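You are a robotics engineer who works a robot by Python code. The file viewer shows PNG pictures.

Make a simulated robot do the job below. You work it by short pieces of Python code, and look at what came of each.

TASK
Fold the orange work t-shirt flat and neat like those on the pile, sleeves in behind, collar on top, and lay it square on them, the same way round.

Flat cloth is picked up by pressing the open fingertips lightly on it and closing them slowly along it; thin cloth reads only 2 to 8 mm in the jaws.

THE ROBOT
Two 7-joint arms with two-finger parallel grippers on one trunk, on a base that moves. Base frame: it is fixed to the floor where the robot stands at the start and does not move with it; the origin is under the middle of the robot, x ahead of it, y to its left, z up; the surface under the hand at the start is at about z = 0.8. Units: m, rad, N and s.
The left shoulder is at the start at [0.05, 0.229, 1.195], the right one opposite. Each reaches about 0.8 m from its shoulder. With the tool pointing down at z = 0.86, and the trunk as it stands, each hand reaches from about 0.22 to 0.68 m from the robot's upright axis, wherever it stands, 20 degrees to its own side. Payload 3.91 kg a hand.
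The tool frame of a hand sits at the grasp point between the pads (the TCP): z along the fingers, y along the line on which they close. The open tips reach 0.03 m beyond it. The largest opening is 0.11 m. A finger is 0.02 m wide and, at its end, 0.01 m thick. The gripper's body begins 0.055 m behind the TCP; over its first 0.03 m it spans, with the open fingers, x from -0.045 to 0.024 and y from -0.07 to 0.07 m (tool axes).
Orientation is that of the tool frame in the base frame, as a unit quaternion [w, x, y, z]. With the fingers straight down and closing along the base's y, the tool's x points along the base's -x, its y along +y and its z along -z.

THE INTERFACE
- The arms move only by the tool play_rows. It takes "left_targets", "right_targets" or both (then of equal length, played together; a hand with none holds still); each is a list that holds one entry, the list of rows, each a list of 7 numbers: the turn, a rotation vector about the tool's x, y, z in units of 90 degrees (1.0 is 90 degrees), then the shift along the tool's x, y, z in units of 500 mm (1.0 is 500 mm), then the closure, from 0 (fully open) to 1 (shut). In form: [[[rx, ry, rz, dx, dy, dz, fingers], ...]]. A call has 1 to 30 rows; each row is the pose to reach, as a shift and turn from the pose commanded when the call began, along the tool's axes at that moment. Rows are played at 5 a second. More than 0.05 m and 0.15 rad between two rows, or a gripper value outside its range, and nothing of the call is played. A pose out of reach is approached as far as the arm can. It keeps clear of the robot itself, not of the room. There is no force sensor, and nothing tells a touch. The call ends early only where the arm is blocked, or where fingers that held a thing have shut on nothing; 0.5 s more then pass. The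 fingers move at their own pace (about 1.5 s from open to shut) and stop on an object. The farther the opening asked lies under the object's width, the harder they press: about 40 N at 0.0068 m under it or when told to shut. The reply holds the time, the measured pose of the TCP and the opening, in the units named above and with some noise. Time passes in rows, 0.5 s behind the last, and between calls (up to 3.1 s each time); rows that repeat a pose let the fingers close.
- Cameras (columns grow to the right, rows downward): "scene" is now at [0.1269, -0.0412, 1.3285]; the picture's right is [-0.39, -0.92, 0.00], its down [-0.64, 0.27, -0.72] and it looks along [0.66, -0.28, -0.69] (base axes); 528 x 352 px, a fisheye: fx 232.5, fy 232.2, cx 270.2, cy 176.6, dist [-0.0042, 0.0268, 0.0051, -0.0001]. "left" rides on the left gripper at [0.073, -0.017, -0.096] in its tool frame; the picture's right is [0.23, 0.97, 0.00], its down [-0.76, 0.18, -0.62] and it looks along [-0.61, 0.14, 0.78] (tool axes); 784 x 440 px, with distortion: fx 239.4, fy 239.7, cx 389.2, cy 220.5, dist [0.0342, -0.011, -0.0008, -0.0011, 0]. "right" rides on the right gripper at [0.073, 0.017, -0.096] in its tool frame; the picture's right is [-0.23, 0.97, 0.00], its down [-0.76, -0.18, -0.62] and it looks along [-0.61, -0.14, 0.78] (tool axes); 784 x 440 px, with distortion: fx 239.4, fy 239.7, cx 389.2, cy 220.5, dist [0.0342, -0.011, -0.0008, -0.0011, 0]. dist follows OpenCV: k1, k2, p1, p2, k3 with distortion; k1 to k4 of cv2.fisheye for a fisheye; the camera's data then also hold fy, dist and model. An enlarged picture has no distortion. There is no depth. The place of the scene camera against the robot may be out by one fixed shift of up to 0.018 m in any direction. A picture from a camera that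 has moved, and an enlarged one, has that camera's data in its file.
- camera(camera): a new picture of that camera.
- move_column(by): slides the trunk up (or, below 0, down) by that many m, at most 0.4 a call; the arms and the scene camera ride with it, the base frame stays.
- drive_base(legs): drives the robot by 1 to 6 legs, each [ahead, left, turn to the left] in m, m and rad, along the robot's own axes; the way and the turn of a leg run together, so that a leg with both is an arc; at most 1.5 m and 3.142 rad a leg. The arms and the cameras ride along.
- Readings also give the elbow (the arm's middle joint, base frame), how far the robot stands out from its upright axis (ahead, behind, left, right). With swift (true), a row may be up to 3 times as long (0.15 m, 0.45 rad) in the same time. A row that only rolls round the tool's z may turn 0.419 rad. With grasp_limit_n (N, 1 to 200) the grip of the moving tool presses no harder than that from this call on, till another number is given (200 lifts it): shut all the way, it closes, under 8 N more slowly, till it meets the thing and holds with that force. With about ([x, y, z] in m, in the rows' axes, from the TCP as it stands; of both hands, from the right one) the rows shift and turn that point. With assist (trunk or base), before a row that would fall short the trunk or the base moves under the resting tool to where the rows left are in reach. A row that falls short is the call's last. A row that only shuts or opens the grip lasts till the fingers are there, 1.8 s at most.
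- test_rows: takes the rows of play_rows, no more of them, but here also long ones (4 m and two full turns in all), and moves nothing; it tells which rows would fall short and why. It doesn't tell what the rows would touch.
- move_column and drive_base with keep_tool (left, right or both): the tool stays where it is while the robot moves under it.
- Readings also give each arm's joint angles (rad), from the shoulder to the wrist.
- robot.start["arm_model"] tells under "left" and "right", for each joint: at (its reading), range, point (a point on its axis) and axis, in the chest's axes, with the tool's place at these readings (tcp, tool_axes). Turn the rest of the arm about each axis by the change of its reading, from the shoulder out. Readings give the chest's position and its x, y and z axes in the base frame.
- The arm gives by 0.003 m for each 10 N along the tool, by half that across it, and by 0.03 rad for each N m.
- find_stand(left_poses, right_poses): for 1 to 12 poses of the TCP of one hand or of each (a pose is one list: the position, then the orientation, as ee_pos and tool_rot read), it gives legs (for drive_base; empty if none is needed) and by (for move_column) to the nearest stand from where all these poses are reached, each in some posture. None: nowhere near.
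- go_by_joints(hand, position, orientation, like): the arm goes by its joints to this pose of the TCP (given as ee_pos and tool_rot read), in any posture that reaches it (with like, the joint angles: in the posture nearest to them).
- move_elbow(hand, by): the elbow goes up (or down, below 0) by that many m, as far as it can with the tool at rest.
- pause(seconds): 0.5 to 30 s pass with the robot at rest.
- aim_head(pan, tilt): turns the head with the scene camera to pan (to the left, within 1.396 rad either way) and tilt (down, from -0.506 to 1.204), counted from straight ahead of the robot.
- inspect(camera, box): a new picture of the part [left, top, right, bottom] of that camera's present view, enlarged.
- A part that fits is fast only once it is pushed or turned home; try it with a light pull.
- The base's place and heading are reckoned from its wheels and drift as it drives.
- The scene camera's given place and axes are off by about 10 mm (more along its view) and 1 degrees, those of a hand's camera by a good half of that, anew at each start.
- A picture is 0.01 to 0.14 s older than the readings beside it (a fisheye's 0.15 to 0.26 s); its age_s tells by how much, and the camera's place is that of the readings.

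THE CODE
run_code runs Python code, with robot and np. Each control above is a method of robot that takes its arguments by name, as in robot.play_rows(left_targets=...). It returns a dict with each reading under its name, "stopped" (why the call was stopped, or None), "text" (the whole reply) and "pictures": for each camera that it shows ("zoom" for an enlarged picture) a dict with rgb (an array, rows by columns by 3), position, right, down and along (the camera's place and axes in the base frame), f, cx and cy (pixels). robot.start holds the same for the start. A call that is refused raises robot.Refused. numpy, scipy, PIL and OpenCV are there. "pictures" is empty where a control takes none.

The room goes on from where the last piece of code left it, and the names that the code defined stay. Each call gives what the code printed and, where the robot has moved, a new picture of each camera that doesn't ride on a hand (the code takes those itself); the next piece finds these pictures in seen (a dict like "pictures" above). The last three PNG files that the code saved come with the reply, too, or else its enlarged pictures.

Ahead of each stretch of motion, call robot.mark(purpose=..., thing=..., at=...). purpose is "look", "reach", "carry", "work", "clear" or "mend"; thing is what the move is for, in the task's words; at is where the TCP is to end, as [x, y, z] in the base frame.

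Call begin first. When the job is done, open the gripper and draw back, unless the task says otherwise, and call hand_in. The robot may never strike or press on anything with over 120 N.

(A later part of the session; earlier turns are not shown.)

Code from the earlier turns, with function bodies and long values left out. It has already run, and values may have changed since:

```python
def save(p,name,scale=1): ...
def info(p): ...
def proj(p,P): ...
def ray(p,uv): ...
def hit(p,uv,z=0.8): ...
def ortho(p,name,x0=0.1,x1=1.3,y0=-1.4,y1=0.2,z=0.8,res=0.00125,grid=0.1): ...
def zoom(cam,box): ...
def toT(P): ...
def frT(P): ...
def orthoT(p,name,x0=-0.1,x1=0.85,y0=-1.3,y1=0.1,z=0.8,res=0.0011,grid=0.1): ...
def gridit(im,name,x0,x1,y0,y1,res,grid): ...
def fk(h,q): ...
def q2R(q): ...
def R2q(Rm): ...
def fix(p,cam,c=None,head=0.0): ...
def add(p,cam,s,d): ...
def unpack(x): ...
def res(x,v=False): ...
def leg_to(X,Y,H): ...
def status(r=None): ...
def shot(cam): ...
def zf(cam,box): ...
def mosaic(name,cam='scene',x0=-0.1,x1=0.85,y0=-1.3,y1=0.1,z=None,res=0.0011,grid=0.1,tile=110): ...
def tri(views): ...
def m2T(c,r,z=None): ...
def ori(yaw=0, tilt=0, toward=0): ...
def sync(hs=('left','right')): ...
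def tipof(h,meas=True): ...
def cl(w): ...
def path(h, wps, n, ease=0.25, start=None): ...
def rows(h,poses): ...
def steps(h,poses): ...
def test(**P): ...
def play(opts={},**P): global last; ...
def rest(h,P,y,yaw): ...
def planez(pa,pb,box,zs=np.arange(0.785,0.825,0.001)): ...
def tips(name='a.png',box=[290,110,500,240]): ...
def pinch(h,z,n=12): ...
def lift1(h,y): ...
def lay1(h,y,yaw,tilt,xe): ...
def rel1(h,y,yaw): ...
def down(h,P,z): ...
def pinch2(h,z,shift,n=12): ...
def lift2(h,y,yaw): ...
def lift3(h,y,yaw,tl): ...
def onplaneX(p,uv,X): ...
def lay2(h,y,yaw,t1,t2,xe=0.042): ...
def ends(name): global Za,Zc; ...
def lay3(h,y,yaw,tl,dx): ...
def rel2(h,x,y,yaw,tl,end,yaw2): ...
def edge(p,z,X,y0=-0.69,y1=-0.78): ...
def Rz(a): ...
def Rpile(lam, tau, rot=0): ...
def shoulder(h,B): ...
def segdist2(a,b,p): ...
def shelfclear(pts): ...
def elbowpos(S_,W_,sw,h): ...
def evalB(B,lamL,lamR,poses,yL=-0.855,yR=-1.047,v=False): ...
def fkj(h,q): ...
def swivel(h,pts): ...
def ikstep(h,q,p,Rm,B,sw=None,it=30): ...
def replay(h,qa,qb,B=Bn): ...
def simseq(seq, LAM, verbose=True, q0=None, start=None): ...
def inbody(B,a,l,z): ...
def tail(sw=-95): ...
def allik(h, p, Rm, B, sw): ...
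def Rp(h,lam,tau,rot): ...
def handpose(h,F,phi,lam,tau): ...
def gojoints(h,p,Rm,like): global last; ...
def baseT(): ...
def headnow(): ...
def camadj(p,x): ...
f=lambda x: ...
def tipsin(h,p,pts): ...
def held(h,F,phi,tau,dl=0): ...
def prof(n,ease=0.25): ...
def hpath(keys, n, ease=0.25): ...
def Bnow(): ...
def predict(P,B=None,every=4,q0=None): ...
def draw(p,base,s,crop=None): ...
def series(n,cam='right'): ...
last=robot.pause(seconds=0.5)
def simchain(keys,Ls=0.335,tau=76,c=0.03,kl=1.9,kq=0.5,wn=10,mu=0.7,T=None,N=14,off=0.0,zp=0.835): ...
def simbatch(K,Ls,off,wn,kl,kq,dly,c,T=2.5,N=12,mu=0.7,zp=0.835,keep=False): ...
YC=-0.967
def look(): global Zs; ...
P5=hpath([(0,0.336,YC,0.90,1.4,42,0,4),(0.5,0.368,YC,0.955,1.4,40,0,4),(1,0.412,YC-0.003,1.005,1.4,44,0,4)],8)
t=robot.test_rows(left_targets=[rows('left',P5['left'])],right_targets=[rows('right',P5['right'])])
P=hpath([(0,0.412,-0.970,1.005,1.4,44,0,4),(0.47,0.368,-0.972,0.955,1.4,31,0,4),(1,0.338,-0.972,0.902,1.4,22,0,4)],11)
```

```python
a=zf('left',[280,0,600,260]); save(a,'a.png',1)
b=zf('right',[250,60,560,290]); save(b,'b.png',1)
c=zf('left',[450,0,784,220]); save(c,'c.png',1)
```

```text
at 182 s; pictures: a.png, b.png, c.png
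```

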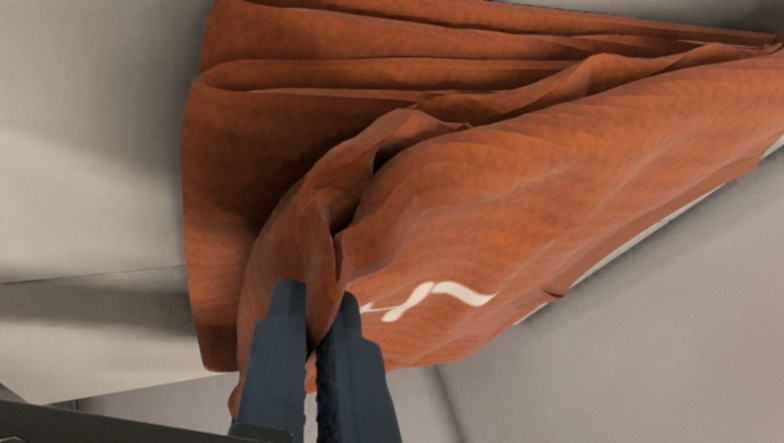

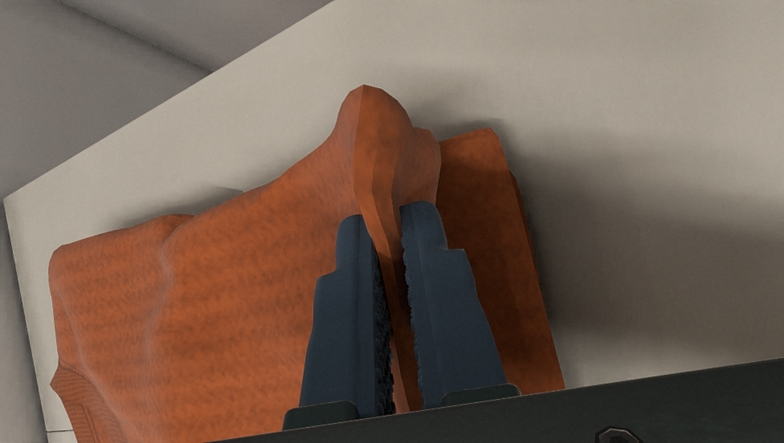

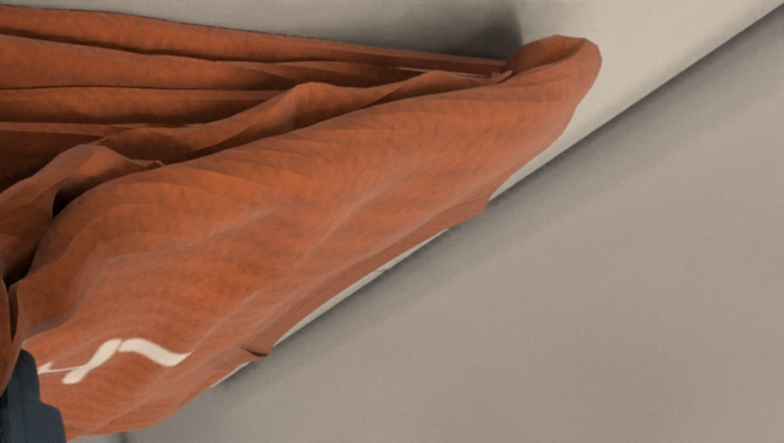

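```python
import inspect as _i
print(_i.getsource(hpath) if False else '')
P=hpath([(0,0.338,-0.972,0.902,1.4,22,0,4),(0.5,0.326,-0.971,0.882,1.4,31,0,4),(1,0.320,-0.970,0.860,1.4,40,0,4)],7)
predict(P,every=1)
print(test(**P))
print(P['left'][-1])
print(cl(0.032),cl(0.04))
```

```text
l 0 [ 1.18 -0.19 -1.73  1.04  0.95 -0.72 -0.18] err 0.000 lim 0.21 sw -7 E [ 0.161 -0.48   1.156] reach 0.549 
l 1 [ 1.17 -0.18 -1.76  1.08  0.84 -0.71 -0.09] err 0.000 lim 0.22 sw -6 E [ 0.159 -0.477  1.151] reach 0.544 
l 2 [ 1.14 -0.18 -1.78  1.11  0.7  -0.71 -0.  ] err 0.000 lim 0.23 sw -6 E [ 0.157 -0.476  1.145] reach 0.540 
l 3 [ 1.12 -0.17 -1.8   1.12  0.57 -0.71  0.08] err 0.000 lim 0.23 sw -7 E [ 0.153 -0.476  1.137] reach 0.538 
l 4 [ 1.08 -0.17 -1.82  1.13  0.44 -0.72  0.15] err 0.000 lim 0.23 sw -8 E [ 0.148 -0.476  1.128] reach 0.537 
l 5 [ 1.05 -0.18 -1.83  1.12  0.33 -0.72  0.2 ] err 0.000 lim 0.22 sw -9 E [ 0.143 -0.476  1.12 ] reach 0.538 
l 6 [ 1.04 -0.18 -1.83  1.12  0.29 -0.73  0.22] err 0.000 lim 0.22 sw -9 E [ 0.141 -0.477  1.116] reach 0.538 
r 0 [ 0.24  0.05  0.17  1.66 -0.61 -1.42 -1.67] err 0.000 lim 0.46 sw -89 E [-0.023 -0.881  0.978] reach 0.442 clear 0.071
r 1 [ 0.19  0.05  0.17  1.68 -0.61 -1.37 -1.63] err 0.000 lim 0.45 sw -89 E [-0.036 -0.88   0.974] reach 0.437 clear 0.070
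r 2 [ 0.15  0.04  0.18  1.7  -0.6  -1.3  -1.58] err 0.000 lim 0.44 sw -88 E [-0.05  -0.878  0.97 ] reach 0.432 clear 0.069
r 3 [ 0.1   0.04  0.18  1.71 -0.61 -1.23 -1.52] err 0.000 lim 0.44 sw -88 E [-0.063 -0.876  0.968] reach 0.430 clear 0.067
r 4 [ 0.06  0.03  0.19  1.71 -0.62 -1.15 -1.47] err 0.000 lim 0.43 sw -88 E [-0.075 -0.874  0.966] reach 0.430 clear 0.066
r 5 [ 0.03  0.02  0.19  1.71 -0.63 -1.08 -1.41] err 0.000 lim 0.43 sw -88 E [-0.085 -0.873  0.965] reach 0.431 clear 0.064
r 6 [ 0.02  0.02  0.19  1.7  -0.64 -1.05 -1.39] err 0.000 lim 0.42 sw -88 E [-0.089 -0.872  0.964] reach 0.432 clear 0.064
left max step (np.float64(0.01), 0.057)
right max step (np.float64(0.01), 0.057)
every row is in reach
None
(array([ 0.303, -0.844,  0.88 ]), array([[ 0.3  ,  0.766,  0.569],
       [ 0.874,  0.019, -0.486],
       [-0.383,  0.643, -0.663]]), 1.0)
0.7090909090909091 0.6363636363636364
at 182 s; pictures: scene
```

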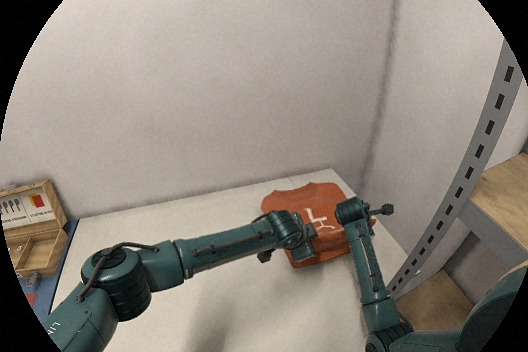

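```python
P=hpath([(0,0.338,-0.972,0.902,1.4,22,0,4),(0.5,0.327,-0.971,0.883,1.4,29,0,4),(1,0.320,-0.970,0.863,1.4,36,0,4)],6)
play(**P)
status()
look()
```

```text
left tip [0.3199, -0.8587, 0.8634] err [0.0003, -0.0001, 0.0004] w 0.0066 elbow [ 0.147 -0.477  1.125] q [1.075, -0.178, -1.829, 1.115, 0.433, -0.703, 0.159]
right tip [0.3134, -1.0657, 0.8646] err [0.0001, 0.002, 0.0016] w 0.0068 elbow [-0.079 -0.873  0.965] q [0.052, 0.028, 0.183, 1.709, -0.625, -1.136, -1.45]
t 183.7 stopped None base [-0.166 -0.633  0.003] chest z 1.2733 out [0.5, 0.3, 0.3, 0.44]
left [0.3044, -0.844, 0.8845] z [ 0.52 -0.49 -0.7 ] x [ 0.27  0.87 -0.41] w 0.0066 elbow [ 0.147 -0.477  1.125] q [1.075, -0.178, -1.829, 1.115, 0.433, -0.703, 0.159]
right [0.2999, -1.0467, 0.8835] z [ 0.45 -0.63 -0.63] x [-0.36 -0.77  0.52] w 0.0068 elbow [-0.079 -0.873  0.965] q [0.052, 0.028, 0.183, 1.709, -0.625, -1.136, -1.45]
at 184 s; pictures: scene, a.png, c.png, b.png
```

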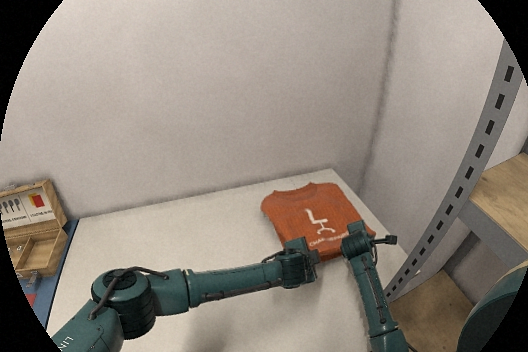

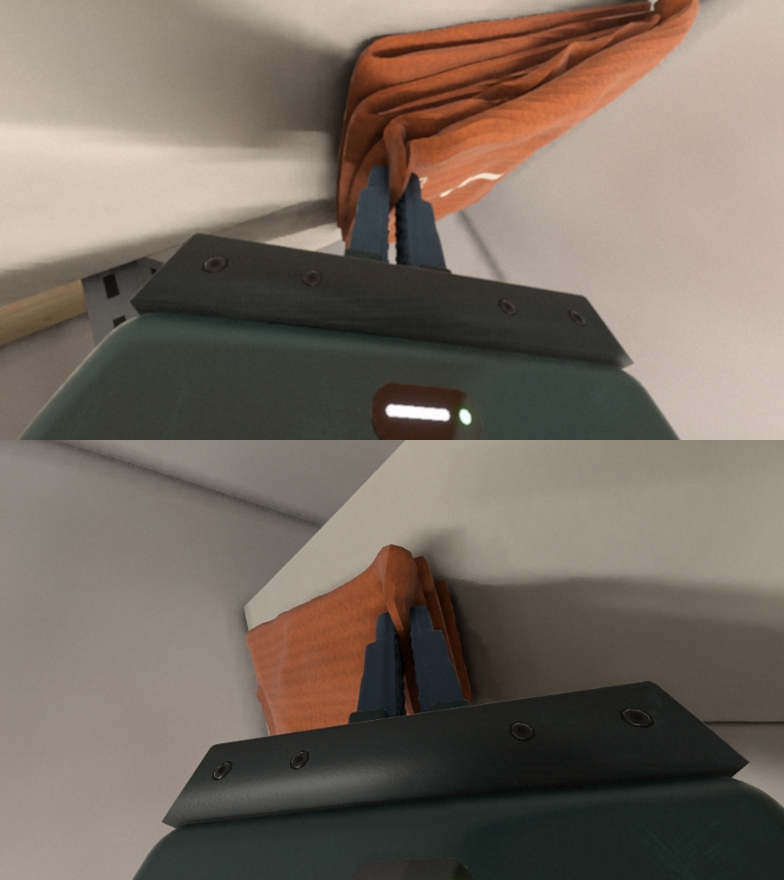

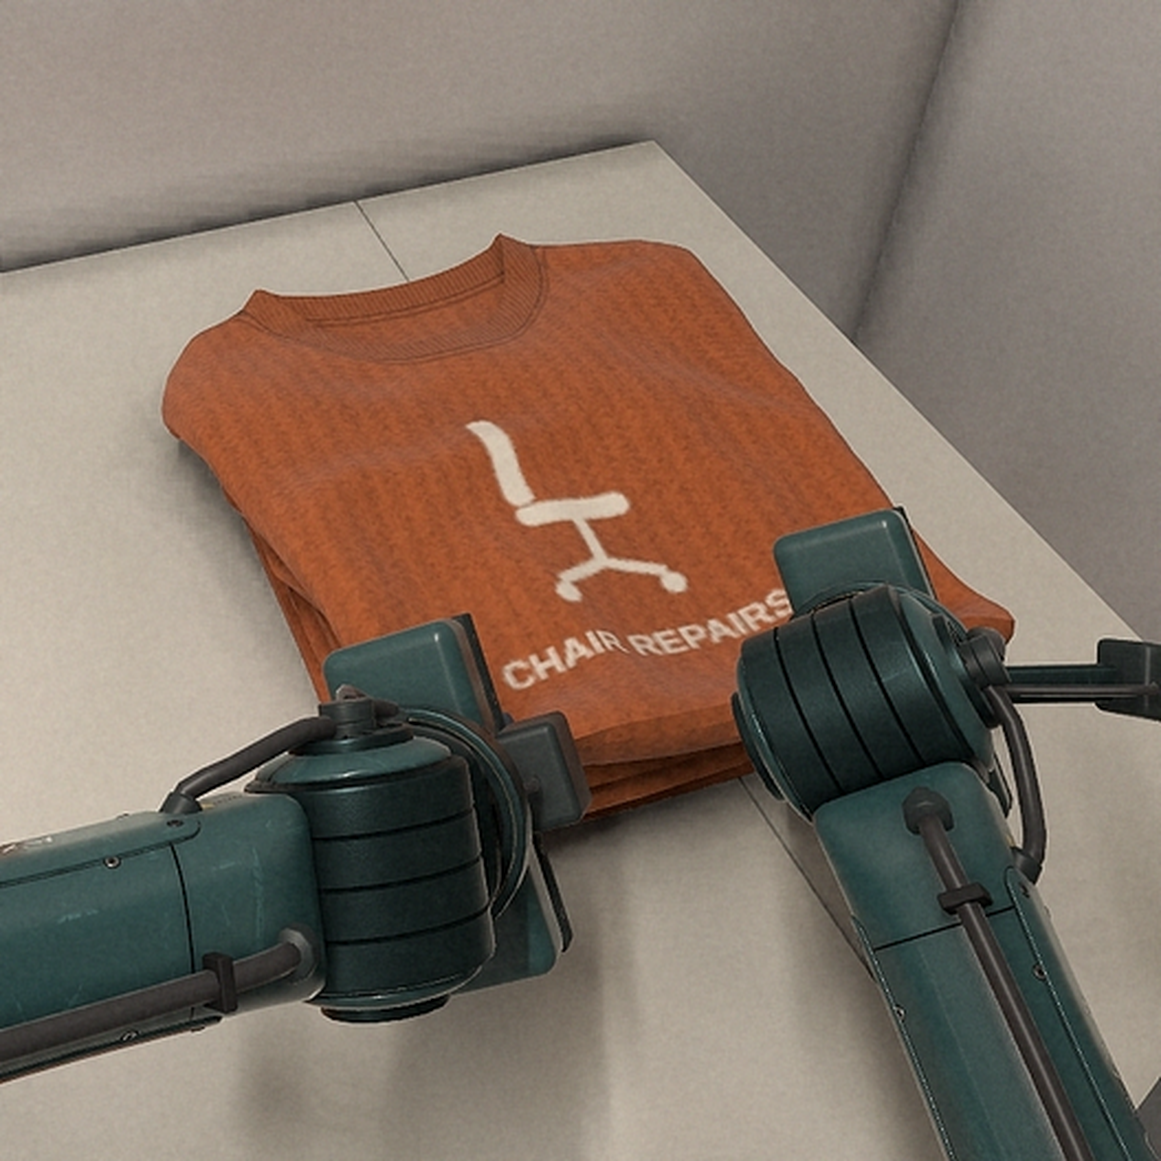

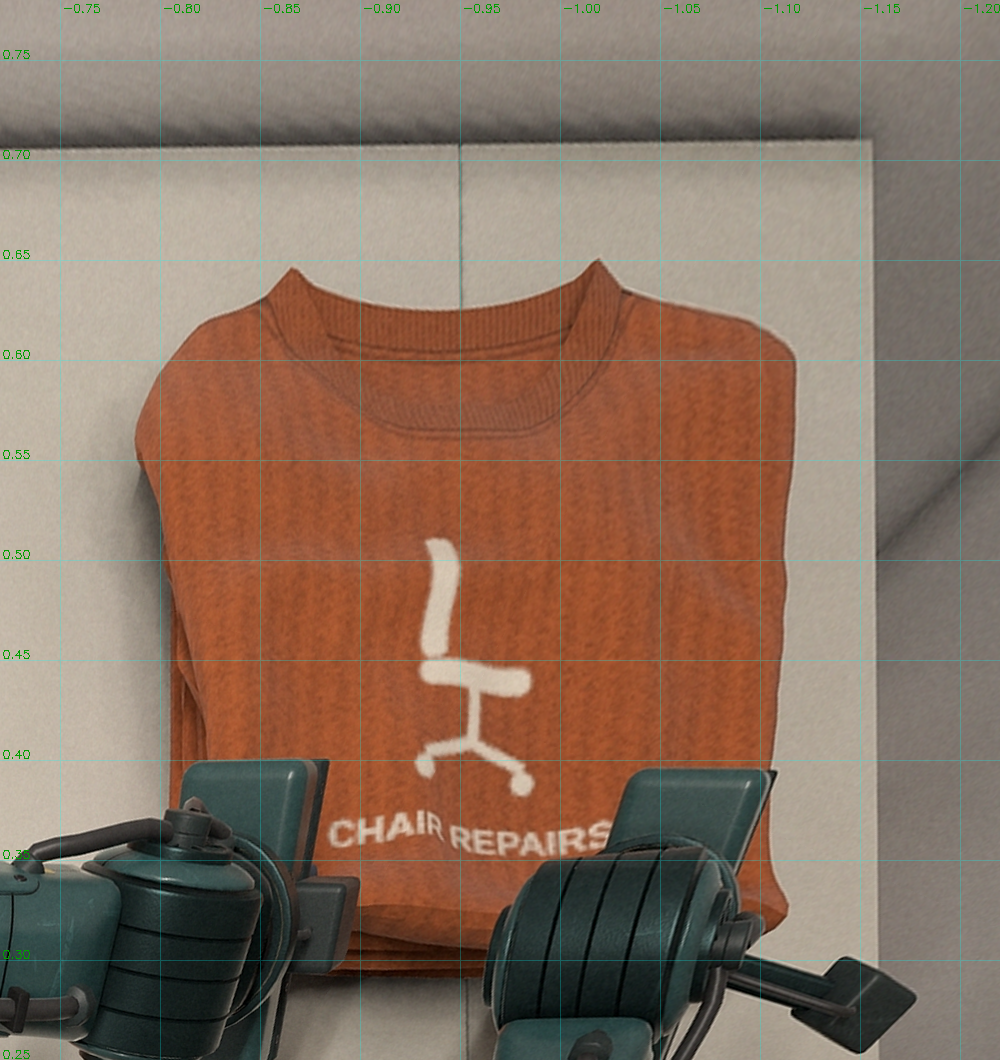

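```python
tl=tipof('left',meas=False); tr=tipof('right',meas=False)
Rl=P['left'][-1][1]; Rr=P['right'][-1][1]
print(tl,tr)
c=cl(0.036)
def rel(h,t0,R):
    out=[]
    seq=[((0,0,0),0.85),((0,0,0.001),c),((0,0,0.002),c),((-0.002,0.001,0.005),c),((-0.008,0.004,0.014),c),((-0.016,0.009,0.027),c),((-0.024,0.016,0.043),c),((-0.030,0.024,0.058),c),((-0.033,0.030,0.068),c)]
    for d,cc in seq:
        out.append((np.array(t0)+np.array(d)-0.03*R[:,2],R,cc))
    return out
P2={'left':rel('left',tl,Rl),'right':rel('right',tr,Rr)}
print(P2['left'][0][0],P['left'][-1][0],P2['right'][0][0],P['right'][-1][0])
predict(P2,every=2)
print(test(**P2))
```

```text
[ 0.32  -0.859  0.863] [ 0.313 -1.068  0.863]
[ 0.304 -0.844  0.884] [ 0.304 -0.844  0.884] [ 0.3   -1.049  0.882] [ 0.3   -1.049  0.882]
l 1 [ 1.08 -0.18 -1.83  1.12  0.43 -0.71  0.16] err 0.000 lim 0.22 sw -8 E [ 0.146 -0.477  1.125] reach 0.538 
l 3 [ 1.08 -0.17 -1.83  1.15  0.43 -0.72  0.17] err 0.000 lim 0.23 sw -8 E [ 0.148 -0.474  1.127] reach 0.534 
l 5 [ 1.12 -0.12 -1.81  1.3   0.42 -0.81  0.2 ] err 0.000 lim 0.29 sw -8 E [ 0.156 -0.457  1.135] reach 0.511 
l 7 [ 1.17 -0.04 -1.79  1.47  0.43 -0.91  0.22] err 0.000 lim 0.36 sw -7 E [ 0.166 -0.436  1.148] reach 0.479 
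l 8 [ 1.19 -0.02 -1.78  1.53  0.44 -0.94  0.22] err 0.000 lim 0.38 sw -7 E [ 0.169 -0.428  1.153] reach 0.469 
r 1 [ 0.05  0.03  0.19  1.7  -0.62 -1.13 -1.45] err 0.000 lim 0.43 sw -88 E [-0.079 -0.874  0.965] reach 0.432 clear 0.065
r 3 [ 0.05  0.03  0.19  1.72 -0.62 -1.15 -1.46] err 0.000 lim 0.43 sw -88 E [-0.08  -0.874  0.965] reach 0.427 clear 0.066
r 5 [ 0.02  0.01  0.18  1.84 -0.61 -1.21 -1.5 ] err 0.000 lim 0.41 sw -89 E [-0.09  -0.869  0.964] reach 0.402 clear 0.071
r 7 [-0.   -0.01  0.16  1.97 -0.62 -1.31 -1.55] err 0.000 lim 0.39 sw -90 E [-0.097 -0.86   0.963] reach 0.370 clear 0.082
r 8 [-0.   -0.02  0.14  2.01 -0.63 -1.34 -1.57] err 0.000 lim 0.38 sw -91 E [-0.096 -0.857  0.963] reach 0.362 clear 0.085
left max step (np.float64(0.019), 0.0)
right max step (np.float64(0.019), 0.0)
every row is in reach
None
at 184 s; pictures: scene
```

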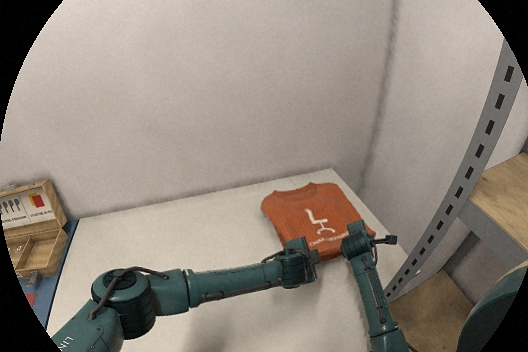

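```python
robot.mark(purpose="clear",thing="orange work t-shirt",at=frT(P2['right'][-1][0]).tolist())
play(**P2)
status()
look()
```

```text
left tip [0.2868, -0.8288, 0.9313] err [0.0002, -0.0002, 0.0003] w 0.0354 elbow [ 0.169 -0.429  1.154] q [1.187, -0.021, -1.782, 1.525, 0.442, -0.937, 0.23]
right tip [0.2802, -1.0365, 0.9312] err [-0.0002, 0.0011, 0.0002] w 0.0359 elbow [-0.096 -0.854  0.964] q [-0.002, -0.035, 0.147, 2.007, -0.644, -1.34, -1.573]
t 191.2 stopped None base [-0.166 -0.633  0.003] chest z 1.2736 out [0.47, 0.3, 0.3, 0.41]
left [0.2712, -0.8141, 0.9523] z [ 0.52 -0.49 -0.7 ] x [ 0.27  0.87 -0.41] w 0.0354 elbow [ 0.169 -0.429  1.154] q [1.187, -0.021, -1.782, 1.525, 0.442, -0.937, 0.23]
right [0.2668, -1.0176, 0.9502] z [ 0.45 -0.63 -0.63] x [-0.36 -0.77  0.52] w 0.0359 elbow [-0.096 -0.854  0.964] q [-0.002, -0.035, 0.147, 2.007, -0.644, -1.34, -1.573]
at 191 s; pictures: scene, a.png, c.png, b.png
```

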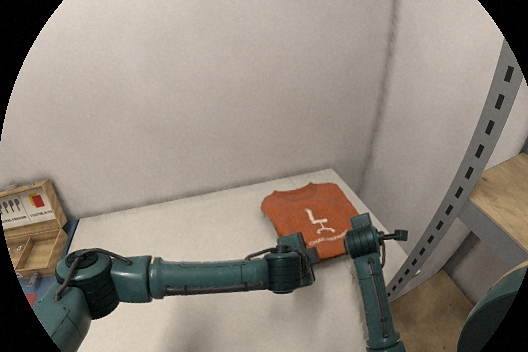

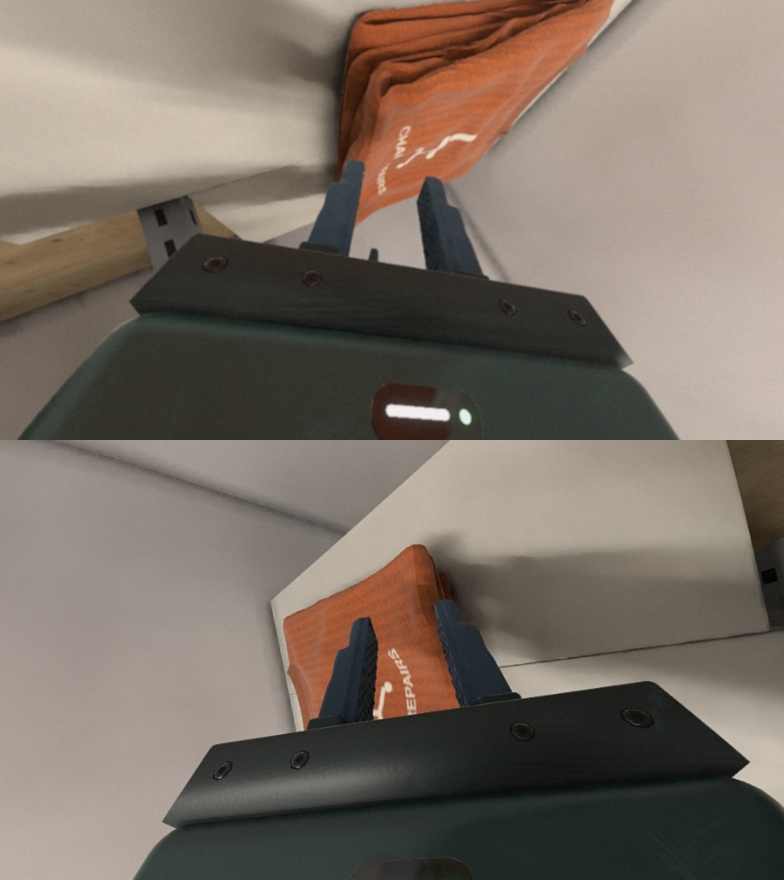

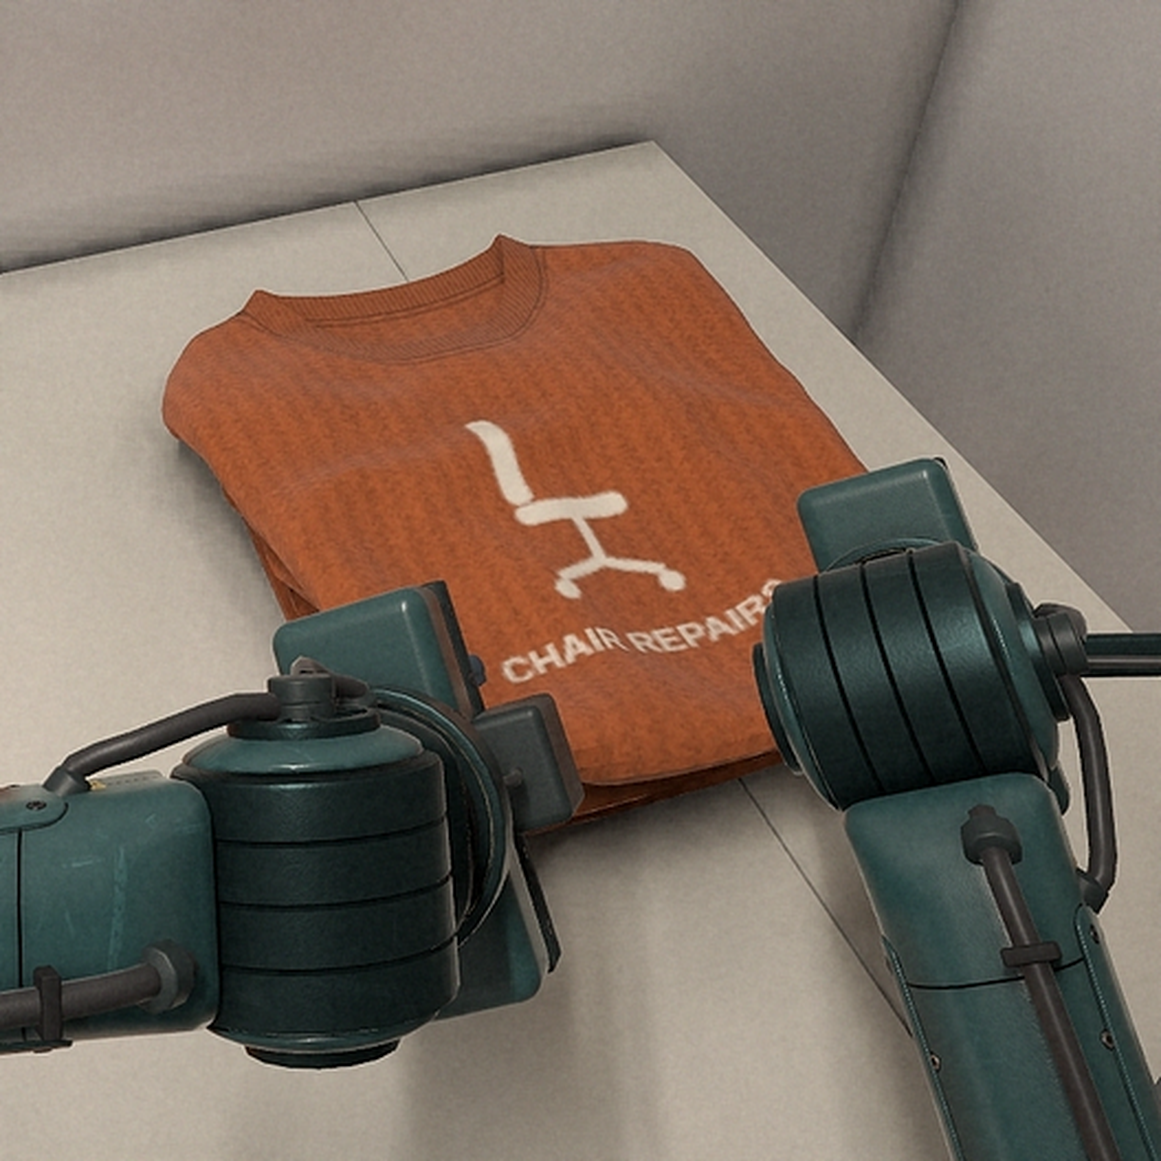

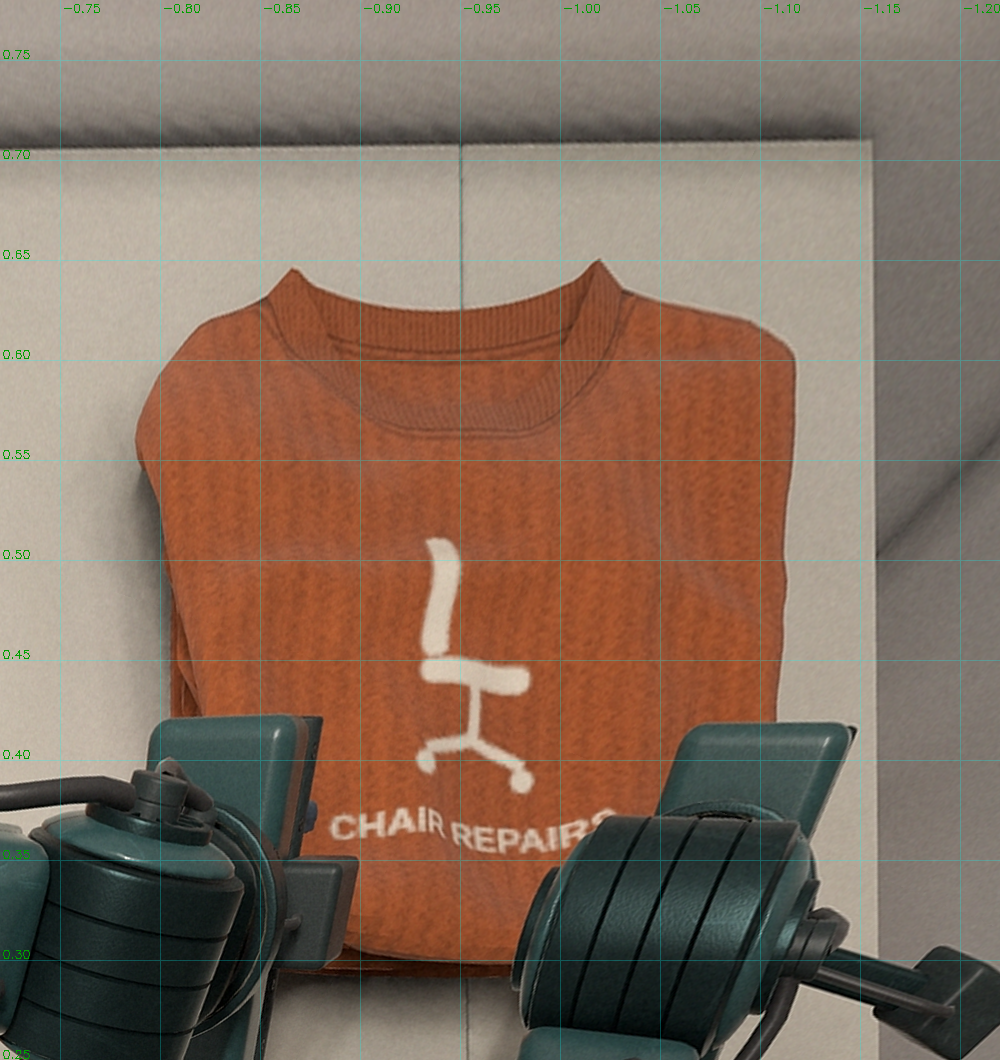

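```python
a=zf('left',[320,0,640,240]); save(a,'a.png',1.6)
b=zf('right',[260,80,520,300]); save(b,'b.png',1.6)
c=zf('left',[330,0,490,110]); save(c,'c.png',1.6)
```

```text
at 191 s; pictures: a.png, b.png, c.png
```

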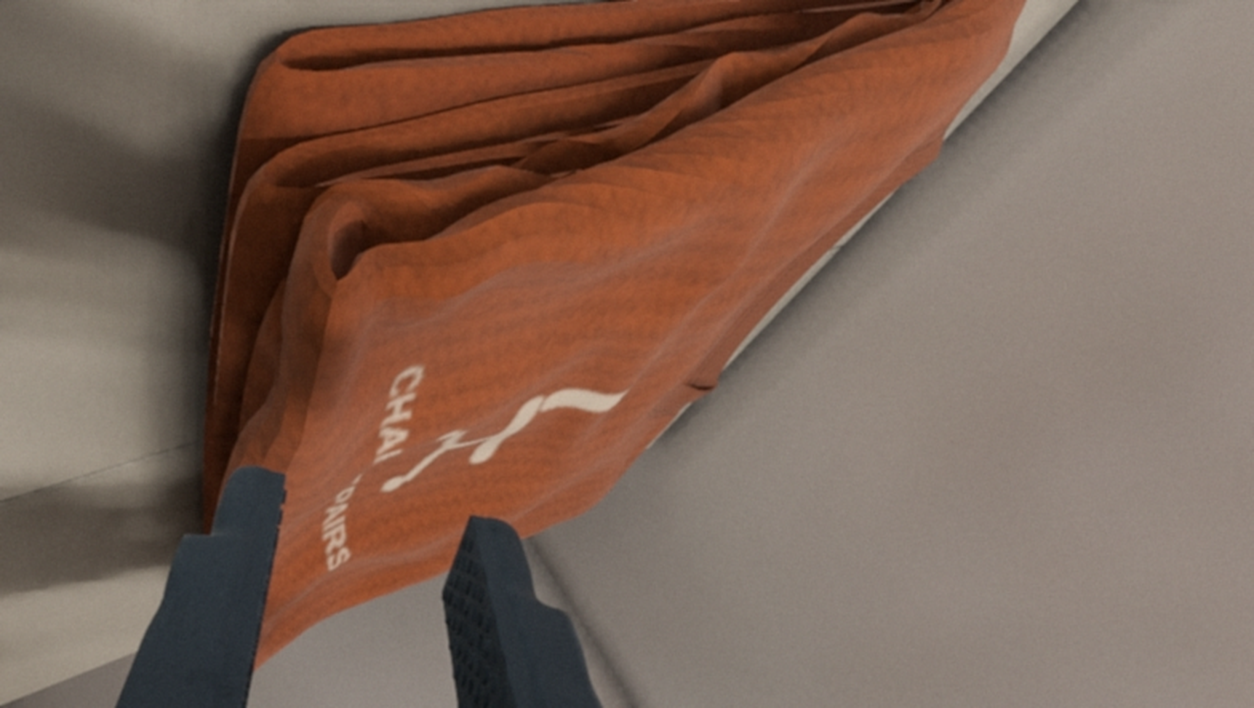

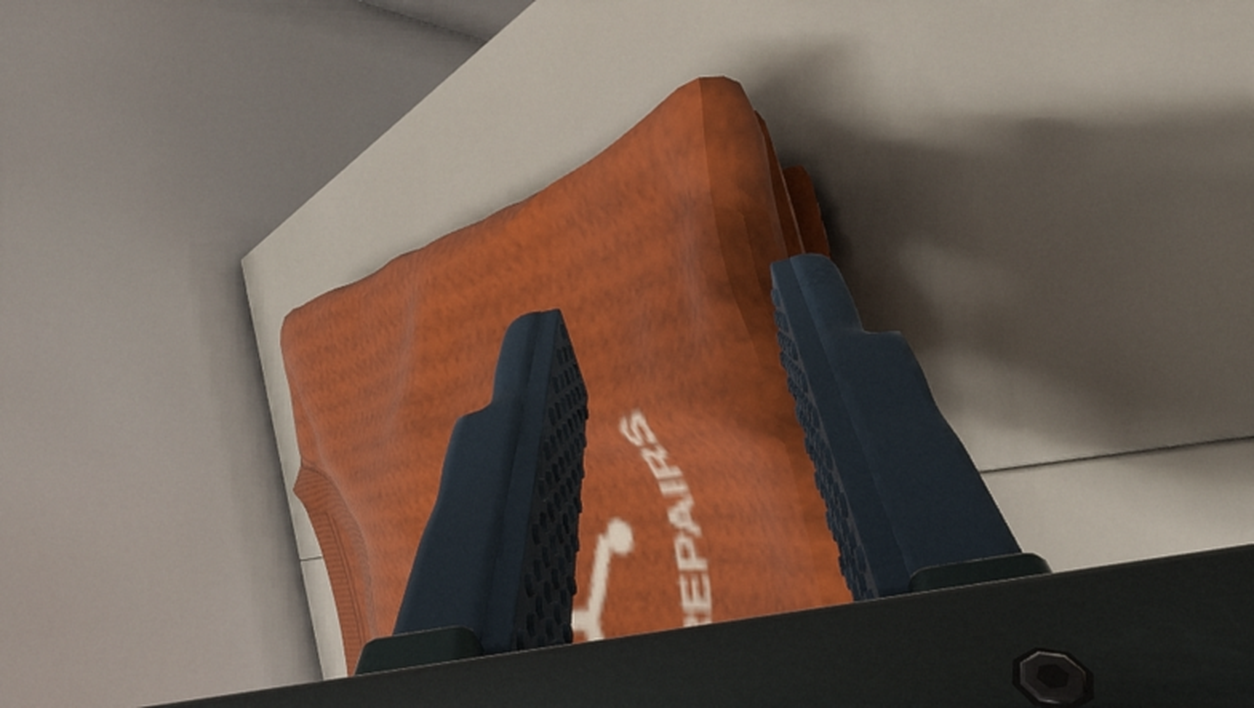

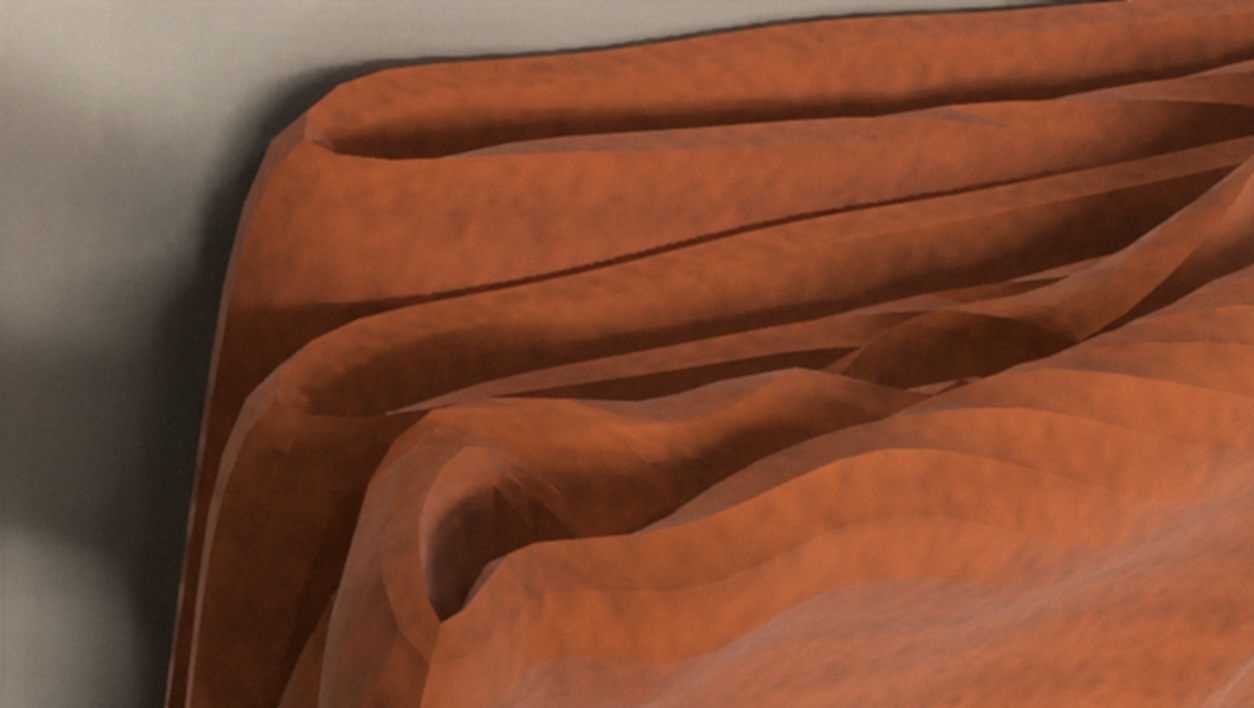

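```python
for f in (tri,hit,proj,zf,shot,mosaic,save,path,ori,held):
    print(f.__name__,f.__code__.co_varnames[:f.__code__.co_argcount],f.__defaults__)
A=zf('left',[320,0,640,240]); B=zf('right',[260,80,520,300])
S=zf('scene',[250,165,400,290]); save(S,'c.png',2.4)
print(A['rgb'].shape,B['rgb'].shape,S['rgb'].shape)
```

```text
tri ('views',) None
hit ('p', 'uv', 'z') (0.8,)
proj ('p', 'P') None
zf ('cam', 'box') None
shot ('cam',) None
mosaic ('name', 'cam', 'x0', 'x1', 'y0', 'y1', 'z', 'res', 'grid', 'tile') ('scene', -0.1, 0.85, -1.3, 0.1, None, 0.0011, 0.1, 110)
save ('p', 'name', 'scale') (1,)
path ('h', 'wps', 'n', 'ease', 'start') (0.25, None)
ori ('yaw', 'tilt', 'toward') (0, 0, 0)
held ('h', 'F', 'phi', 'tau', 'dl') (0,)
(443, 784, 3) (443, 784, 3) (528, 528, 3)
at 191 s; pictures: c.png
```

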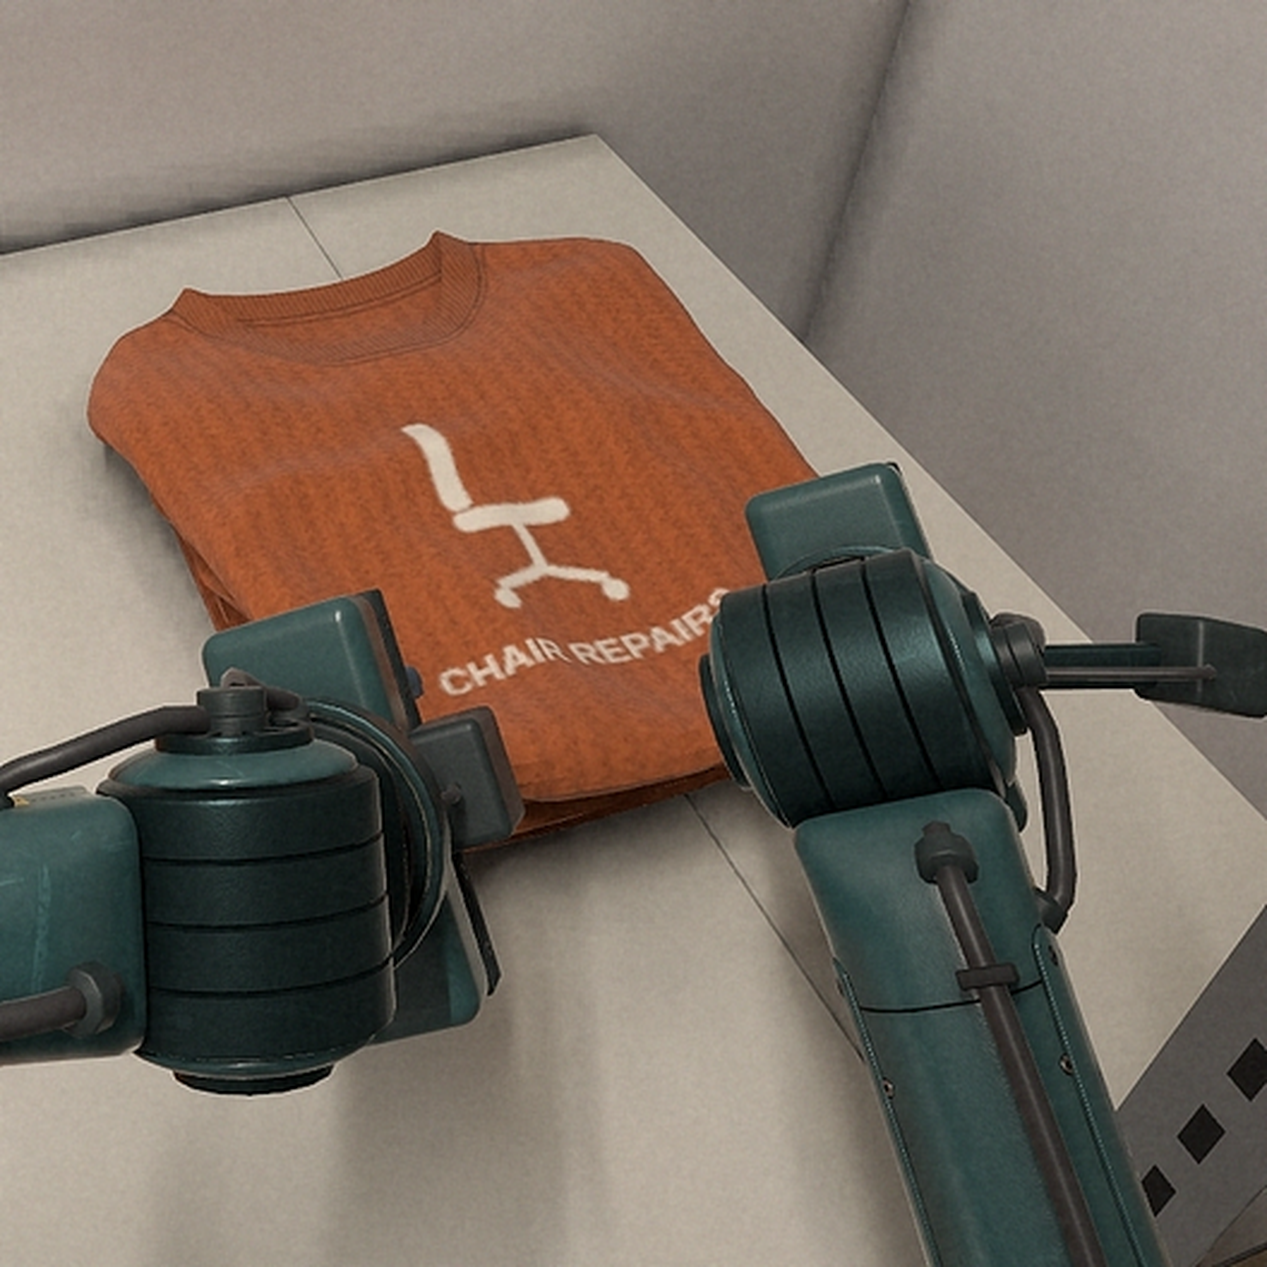

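```python
def T3(name,s=None,a=None,b=None):
    v=[]
    if s: v.append((S,np.array(s)/2.4))
    if a: v.append((A,np.array(a)/1.6))
    if b: v.append((B,np.array(b)/1.6))
    r=tri(v)
    print(name,r)
T3('C',s=(455,682),a=(406,380))
T3('A',s=(513,662),a=(390,437))
T3('P',s=(632,647),a=(338,505),b=(691,565))
T3('S',s=(722,600),a=(337,560),b=(636,428))
T3('rwheel',s=(616,591),a=(391,484),b=(620,537))
T3('lwheel',s=(508,598),a=(449,436))
T3('seatR',s=(565,508),a=(480,459))
T3('seatL',s=(458,522),a=(535,401))
T3('backtop',s=(402,429),a=(626,391))
T3('collarR',s=(437,232),a=(717,386),b=(294,488))
T3('collarL',s=(188,289),a=(940,148))
T3('shoulderR',s=(634,247),b=(284,322))
```

```text
C (array([ 0.357, -0.887,  0.866]), [1.6, 2.7])
A (array([ 0.357, -0.912,  0.869]), [1.6, 2.5])
P (array([ 0.353, -0.973,  0.855]), [6.3, 4.4, 13.0])
S (array([ 0.36 , -1.02 ,  0.861]), [5.8, 3.5, 11.6])
rwheel (array([ 0.387, -0.984,  0.849]), [4.2, 3.7, 10.2])
lwheel (array([ 0.388, -0.926,  0.869]), [0.9, 1.3])
seatR (array([ 0.436, -0.982,  0.857]), [0.3, 0.4])
seatL (array([ 0.435, -0.927,  0.867]), [1.4, 2.3])
backtop (array([ 0.483, -0.924,  0.878]), [5.0, 8.7])
collarR (array([ 0.667, -1.032,  0.84 ]), [1.8, 4.8, 5.4])
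collarL (array([ 0.657, -0.87 ,  0.845]), [1.6, 4.2])
shoulderR (array([ 0.607, -1.123,  0.85 ]), [0.5, 0.8])
at 191 s; pictures: none, as the robot has not moved
```

```python
for nm,p,uv in [('NL crease',A,(340,280)),('NL bottom',A,(325,195)),('pile top NL',A,(275,185)),('pile bot NL',A,(280,62)),('NR corner',B,(718,78)),('NR lower',B,(755,112)),('pile bot NR',B,(800,167)),('NR in left cam',A,(256,668))]:
    print(nm,[np.round(hit(p,np.array(uv)/1.6,z),3).tolist() for z in (0.81,0.835,0.85,0.865,0.88,0.895)])
```

```text
NL crease [[[0.615, -1.014, 0.81]], [[0.601, -0.983, 0.835]], [[0.593, -0.964, 0.85]], [[0.585, -0.945, 0.865]], [[0.577, -0.927, 0.88]], [[0.569, -0.908, 0.895]]]
NL bottom [[[0.609, -0.976, 0.81]], [[0.597, -0.95, 0.835]], [[0.589, -0.935, 0.85]], [[0.581, -0.919, 0.865]], [[0.574, -0.904, 0.88]], [[0.566, -0.888, 0.895]]]
pile top NL [[[0.593, -0.966, 0.81]], [[0.582, -0.941, 0.835]], [[0.576, -0.927, 0.85]], [[0.57, -0.912, 0.865]], [[0.564, -0.897, 0.88]], [[0.558, -0.883, 0.895]]]
pile bot NL [[[0.597, -0.932, 0.81]], [[0.586, -0.913, 0.835]], [[0.58, -0.901, 0.85]], [[0.573, -0.889, 0.865]], [[0.567, -0.877, 0.88]], [[0.56, -0.865, 0.895]]]
NR corner [[[0.53, -1.241, 0.81]], [[0.518, -1.224, 0.835]], [[0.511, -1.214, 0.85]], [[0.504, -1.204, 0.865]], [[0.497, -1.194, 0.88]], [[0.489, -1.184, 0.895]]]
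NR lower [[[0.523, -1.221, 0.81]], [[0.511, -1.207, 0.835]], [[0.505, -1.198, 0.85]], [[0.498, -1.189, 0.865]], [[0.491, -1.18, 0.88]], [[0.484, -1.171, 0.895]]]
pile bot NR [[[0.516, -1.195, 0.81]], [[0.505, -1.183, 0.835]], [[0.499, -1.176, 0.85]], [[0.493, -1.168, 0.865]], [[0.486, -1.161, 0.88]], [[0.48, -1.154, 0.895]]]
NR in left cam [[[0.526, -1.444, 0.81]], [[0.525, -1.352, 0.835]], [[0.525, -1.296, 0.85]], [[0.524, -1.241, 0.865]], [[0.524, -1.186, 0.88]], [[0.523, -1.13, 0.895]]]
at 191 s; pictures: none, as the robot has not moved
```

```python
for nm,p,uv in [('NL crease',A,(340,280)),('NL bottom',A,(325,195)),('pile top NL',A,(275,185)),('pile bot NL',A,(280,62)),('NR corner',B,(718,78)),('NR lower',B,(755,112)),('pile bot NR',B,(800,167)),('NR in left cam',A,(256,668))]:
    print(nm,[np.round(toT(hit(p,np.array(uv)/1.6,z)[0]),3).tolist() for z in (0.81,0.835,0.85,0.865,0.88,0.895)])
```

```text
NL crease [[0.363, -0.898, 0.81], [0.343, -0.871, 0.835], [0.332, -0.854, 0.85], [0.32, -0.837, 0.865], [0.308, -0.821, 0.88], [0.296, -0.804, 0.895]]
NL bottom [[0.35, -0.862, 0.81], [0.332, -0.84, 0.835], [0.321, -0.826, 0.85], [0.31, -0.813, 0.865], [0.3, -0.799, 0.88], [0.289, -0.786, 0.895]]
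pile top NL [[0.331, -0.856, 0.81], [0.316, -0.834, 0.835], [0.307, -0.821, 0.85], [0.298, -0.808, 0.865], [0.288, -0.795, 0.88], [0.279, -0.782, 0.895]]
pile bot NL [[0.329, -0.822, 0.81], [0.314, -0.805, 0.835], [0.305, -0.795, 0.85], [0.296, -0.785, 0.865], [0.287, -0.775, 0.88], [0.278, -0.765, 0.895]]
NR corner [[0.331, -1.138, 0.81], [0.315, -1.124, 0.835], [0.306, -1.116, 0.85], [0.296, -1.108, 0.865], [0.287, -1.099, 0.88], [0.278, -1.091, 0.895]]
NR lower [[0.319, -1.12, 0.81], [0.304, -1.108, 0.835], [0.296, -1.101, 0.85], [0.287, -1.094, 0.865], [0.279, -1.087, 0.88], [0.27, -1.08, 0.895]]
pile bot NR [[0.306, -1.096, 0.81], [0.293, -1.087, 0.835], [0.285, -1.081, 0.85], [0.278, -1.075, 0.865], [0.27, -1.07, 0.88], [0.262, -1.064, 0.895]]
NR in left cam [[0.371, -1.337, 0.81], [0.35, -1.247, 0.835], [0.337, -1.193, 0.85], [0.325, -1.139, 0.865], [0.312, -1.085, 0.88], [0.3, -1.031, 0.895]]
at 191 s; pictures: none, as the robot has not moved
```

```python
print(tipof('left',meas=False),tipof('right',meas=False))
from scipy.spatial.transform import Rotation as Rot
def rx(a): return Rot.from_euler('x',a,degrees=True).as_matrix()
def ry(a): return Rot.from_euler('y',a,degrees=True).as_matrix()
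def rz(a): return Rot.from_euler('z',a,degrees=True).as_matrix()
RL2=ry(14)@rx(8)@Rl
RR2=rz(30)@rx(8)@Rr
print(np.round(RL2,2),np.round(RR2,2))
n=12
PL=path('left',[(1,[0.34,-0.52,0.98],RL2,0.0)],n)
PR=path('right',[(0.4,[0.275,-0.93,0.97],None,None),(1,[0.27,-0.74,0.97],RR2,0.0)],n)
P3={'left':PL,'right':PR}
predict(P3,every=2)
print(test(**P3))
```

```text
[ 0.287 -0.829  0.931] [ 0.28  -1.038  0.931]
[[ 0.2   0.93  0.32]
 [ 0.92 -0.06 -0.39]
 [-0.34  0.37 -0.87]] [[ 0.11 -0.75  0.66]
 [-0.91 -0.35 -0.24]
 [ 0.41 -0.57 -0.71]]
l 1 [ 1.22  0.06 -1.78  1.6   0.49 -0.93  0.2 ] err 0.000 lim 0.47 sw -5 E [ 0.174 -0.402  1.162] reach 0.453 
l 3 [ 1.29  0.24 -1.79  1.73  0.62 -0.9   0.13] err 0.000 lim 0.64 sw -1 E [ 0.176 -0.347  1.184] reach 0.426 
l 5 [ 1.37  0.42 -1.81  1.83  0.78 -0.84  0.  ] err 0.000 lim 0.69 sw 3 E [ 0.167 -0.293  1.211] reach 0.405 
l 7 [ 1.46  0.59 -1.85  1.87  0.99 -0.77 -0.19] err 0.000 lim 0.65 sw 7 E [ 0.148 -0.246  1.238] reach 0.395 
l 9 [ 1.53  0.73 -1.89  1.86  1.22 -0.74 -0.43] err 0.000 lim 0.65 sw 10 E [ 0.126 -0.21   1.259] reach 0.397 
l 11 [ 1.56  0.79 -1.89  1.84  1.33 -0.74 -0.57] err 0.000 lim 0.67 sw 11 E [ 0.114 -0.196  1.265] reach 0.401 
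r 1 [ 0.   -0.07  0.1   2.05 -0.7  -1.39 -1.58] err 0.000 lim 0.33 sw -94 E [-0.094 -0.841  0.964] reach 0.352 clear 0.098
r 3 [ 0.02 -0.16 -0.03  2.09 -0.84 -1.48 -1.57] err 0.000 lim 0.24 sw -100 E [-0.09  -0.812  0.968] reach 0.340 clear 0.118
r 5 [-0.02 -0.23 -0.17  2.12 -0.9  -1.5  -1.57] err 0.000 lim 0.17 sw -104 E [-0.101 -0.788  0.972] reach 0.334 clear 0.118
r 7 [-0.07 -0.26 -0.3   2.15 -0.86 -1.49 -1.63] err 0.000 lim 0.14 sw -107 E [-0.117 -0.776  0.975] reach 0.326 clear 0.118
r 9 [-0.1  -0.29 -0.42  2.14 -0.82 -1.48 -1.67] err 0.000 lim 0.11 sw -109 E [-0.126 -0.765  0.979] reach 0.327 clear 0.118
r 11 [-0.1  -0.31 -0.47  2.13 -0.79 -1.47 -1.69] err 0.000 lim 0.09 sw -110 E [-0.127 -0.76   0.981] reach 0.331 clear 0.118
left max step (np.float64(0.033), 0.03)
right max step (np.float64(0.032), 0.095)
every row is in reach
None
at 191 s; pictures: scene
```

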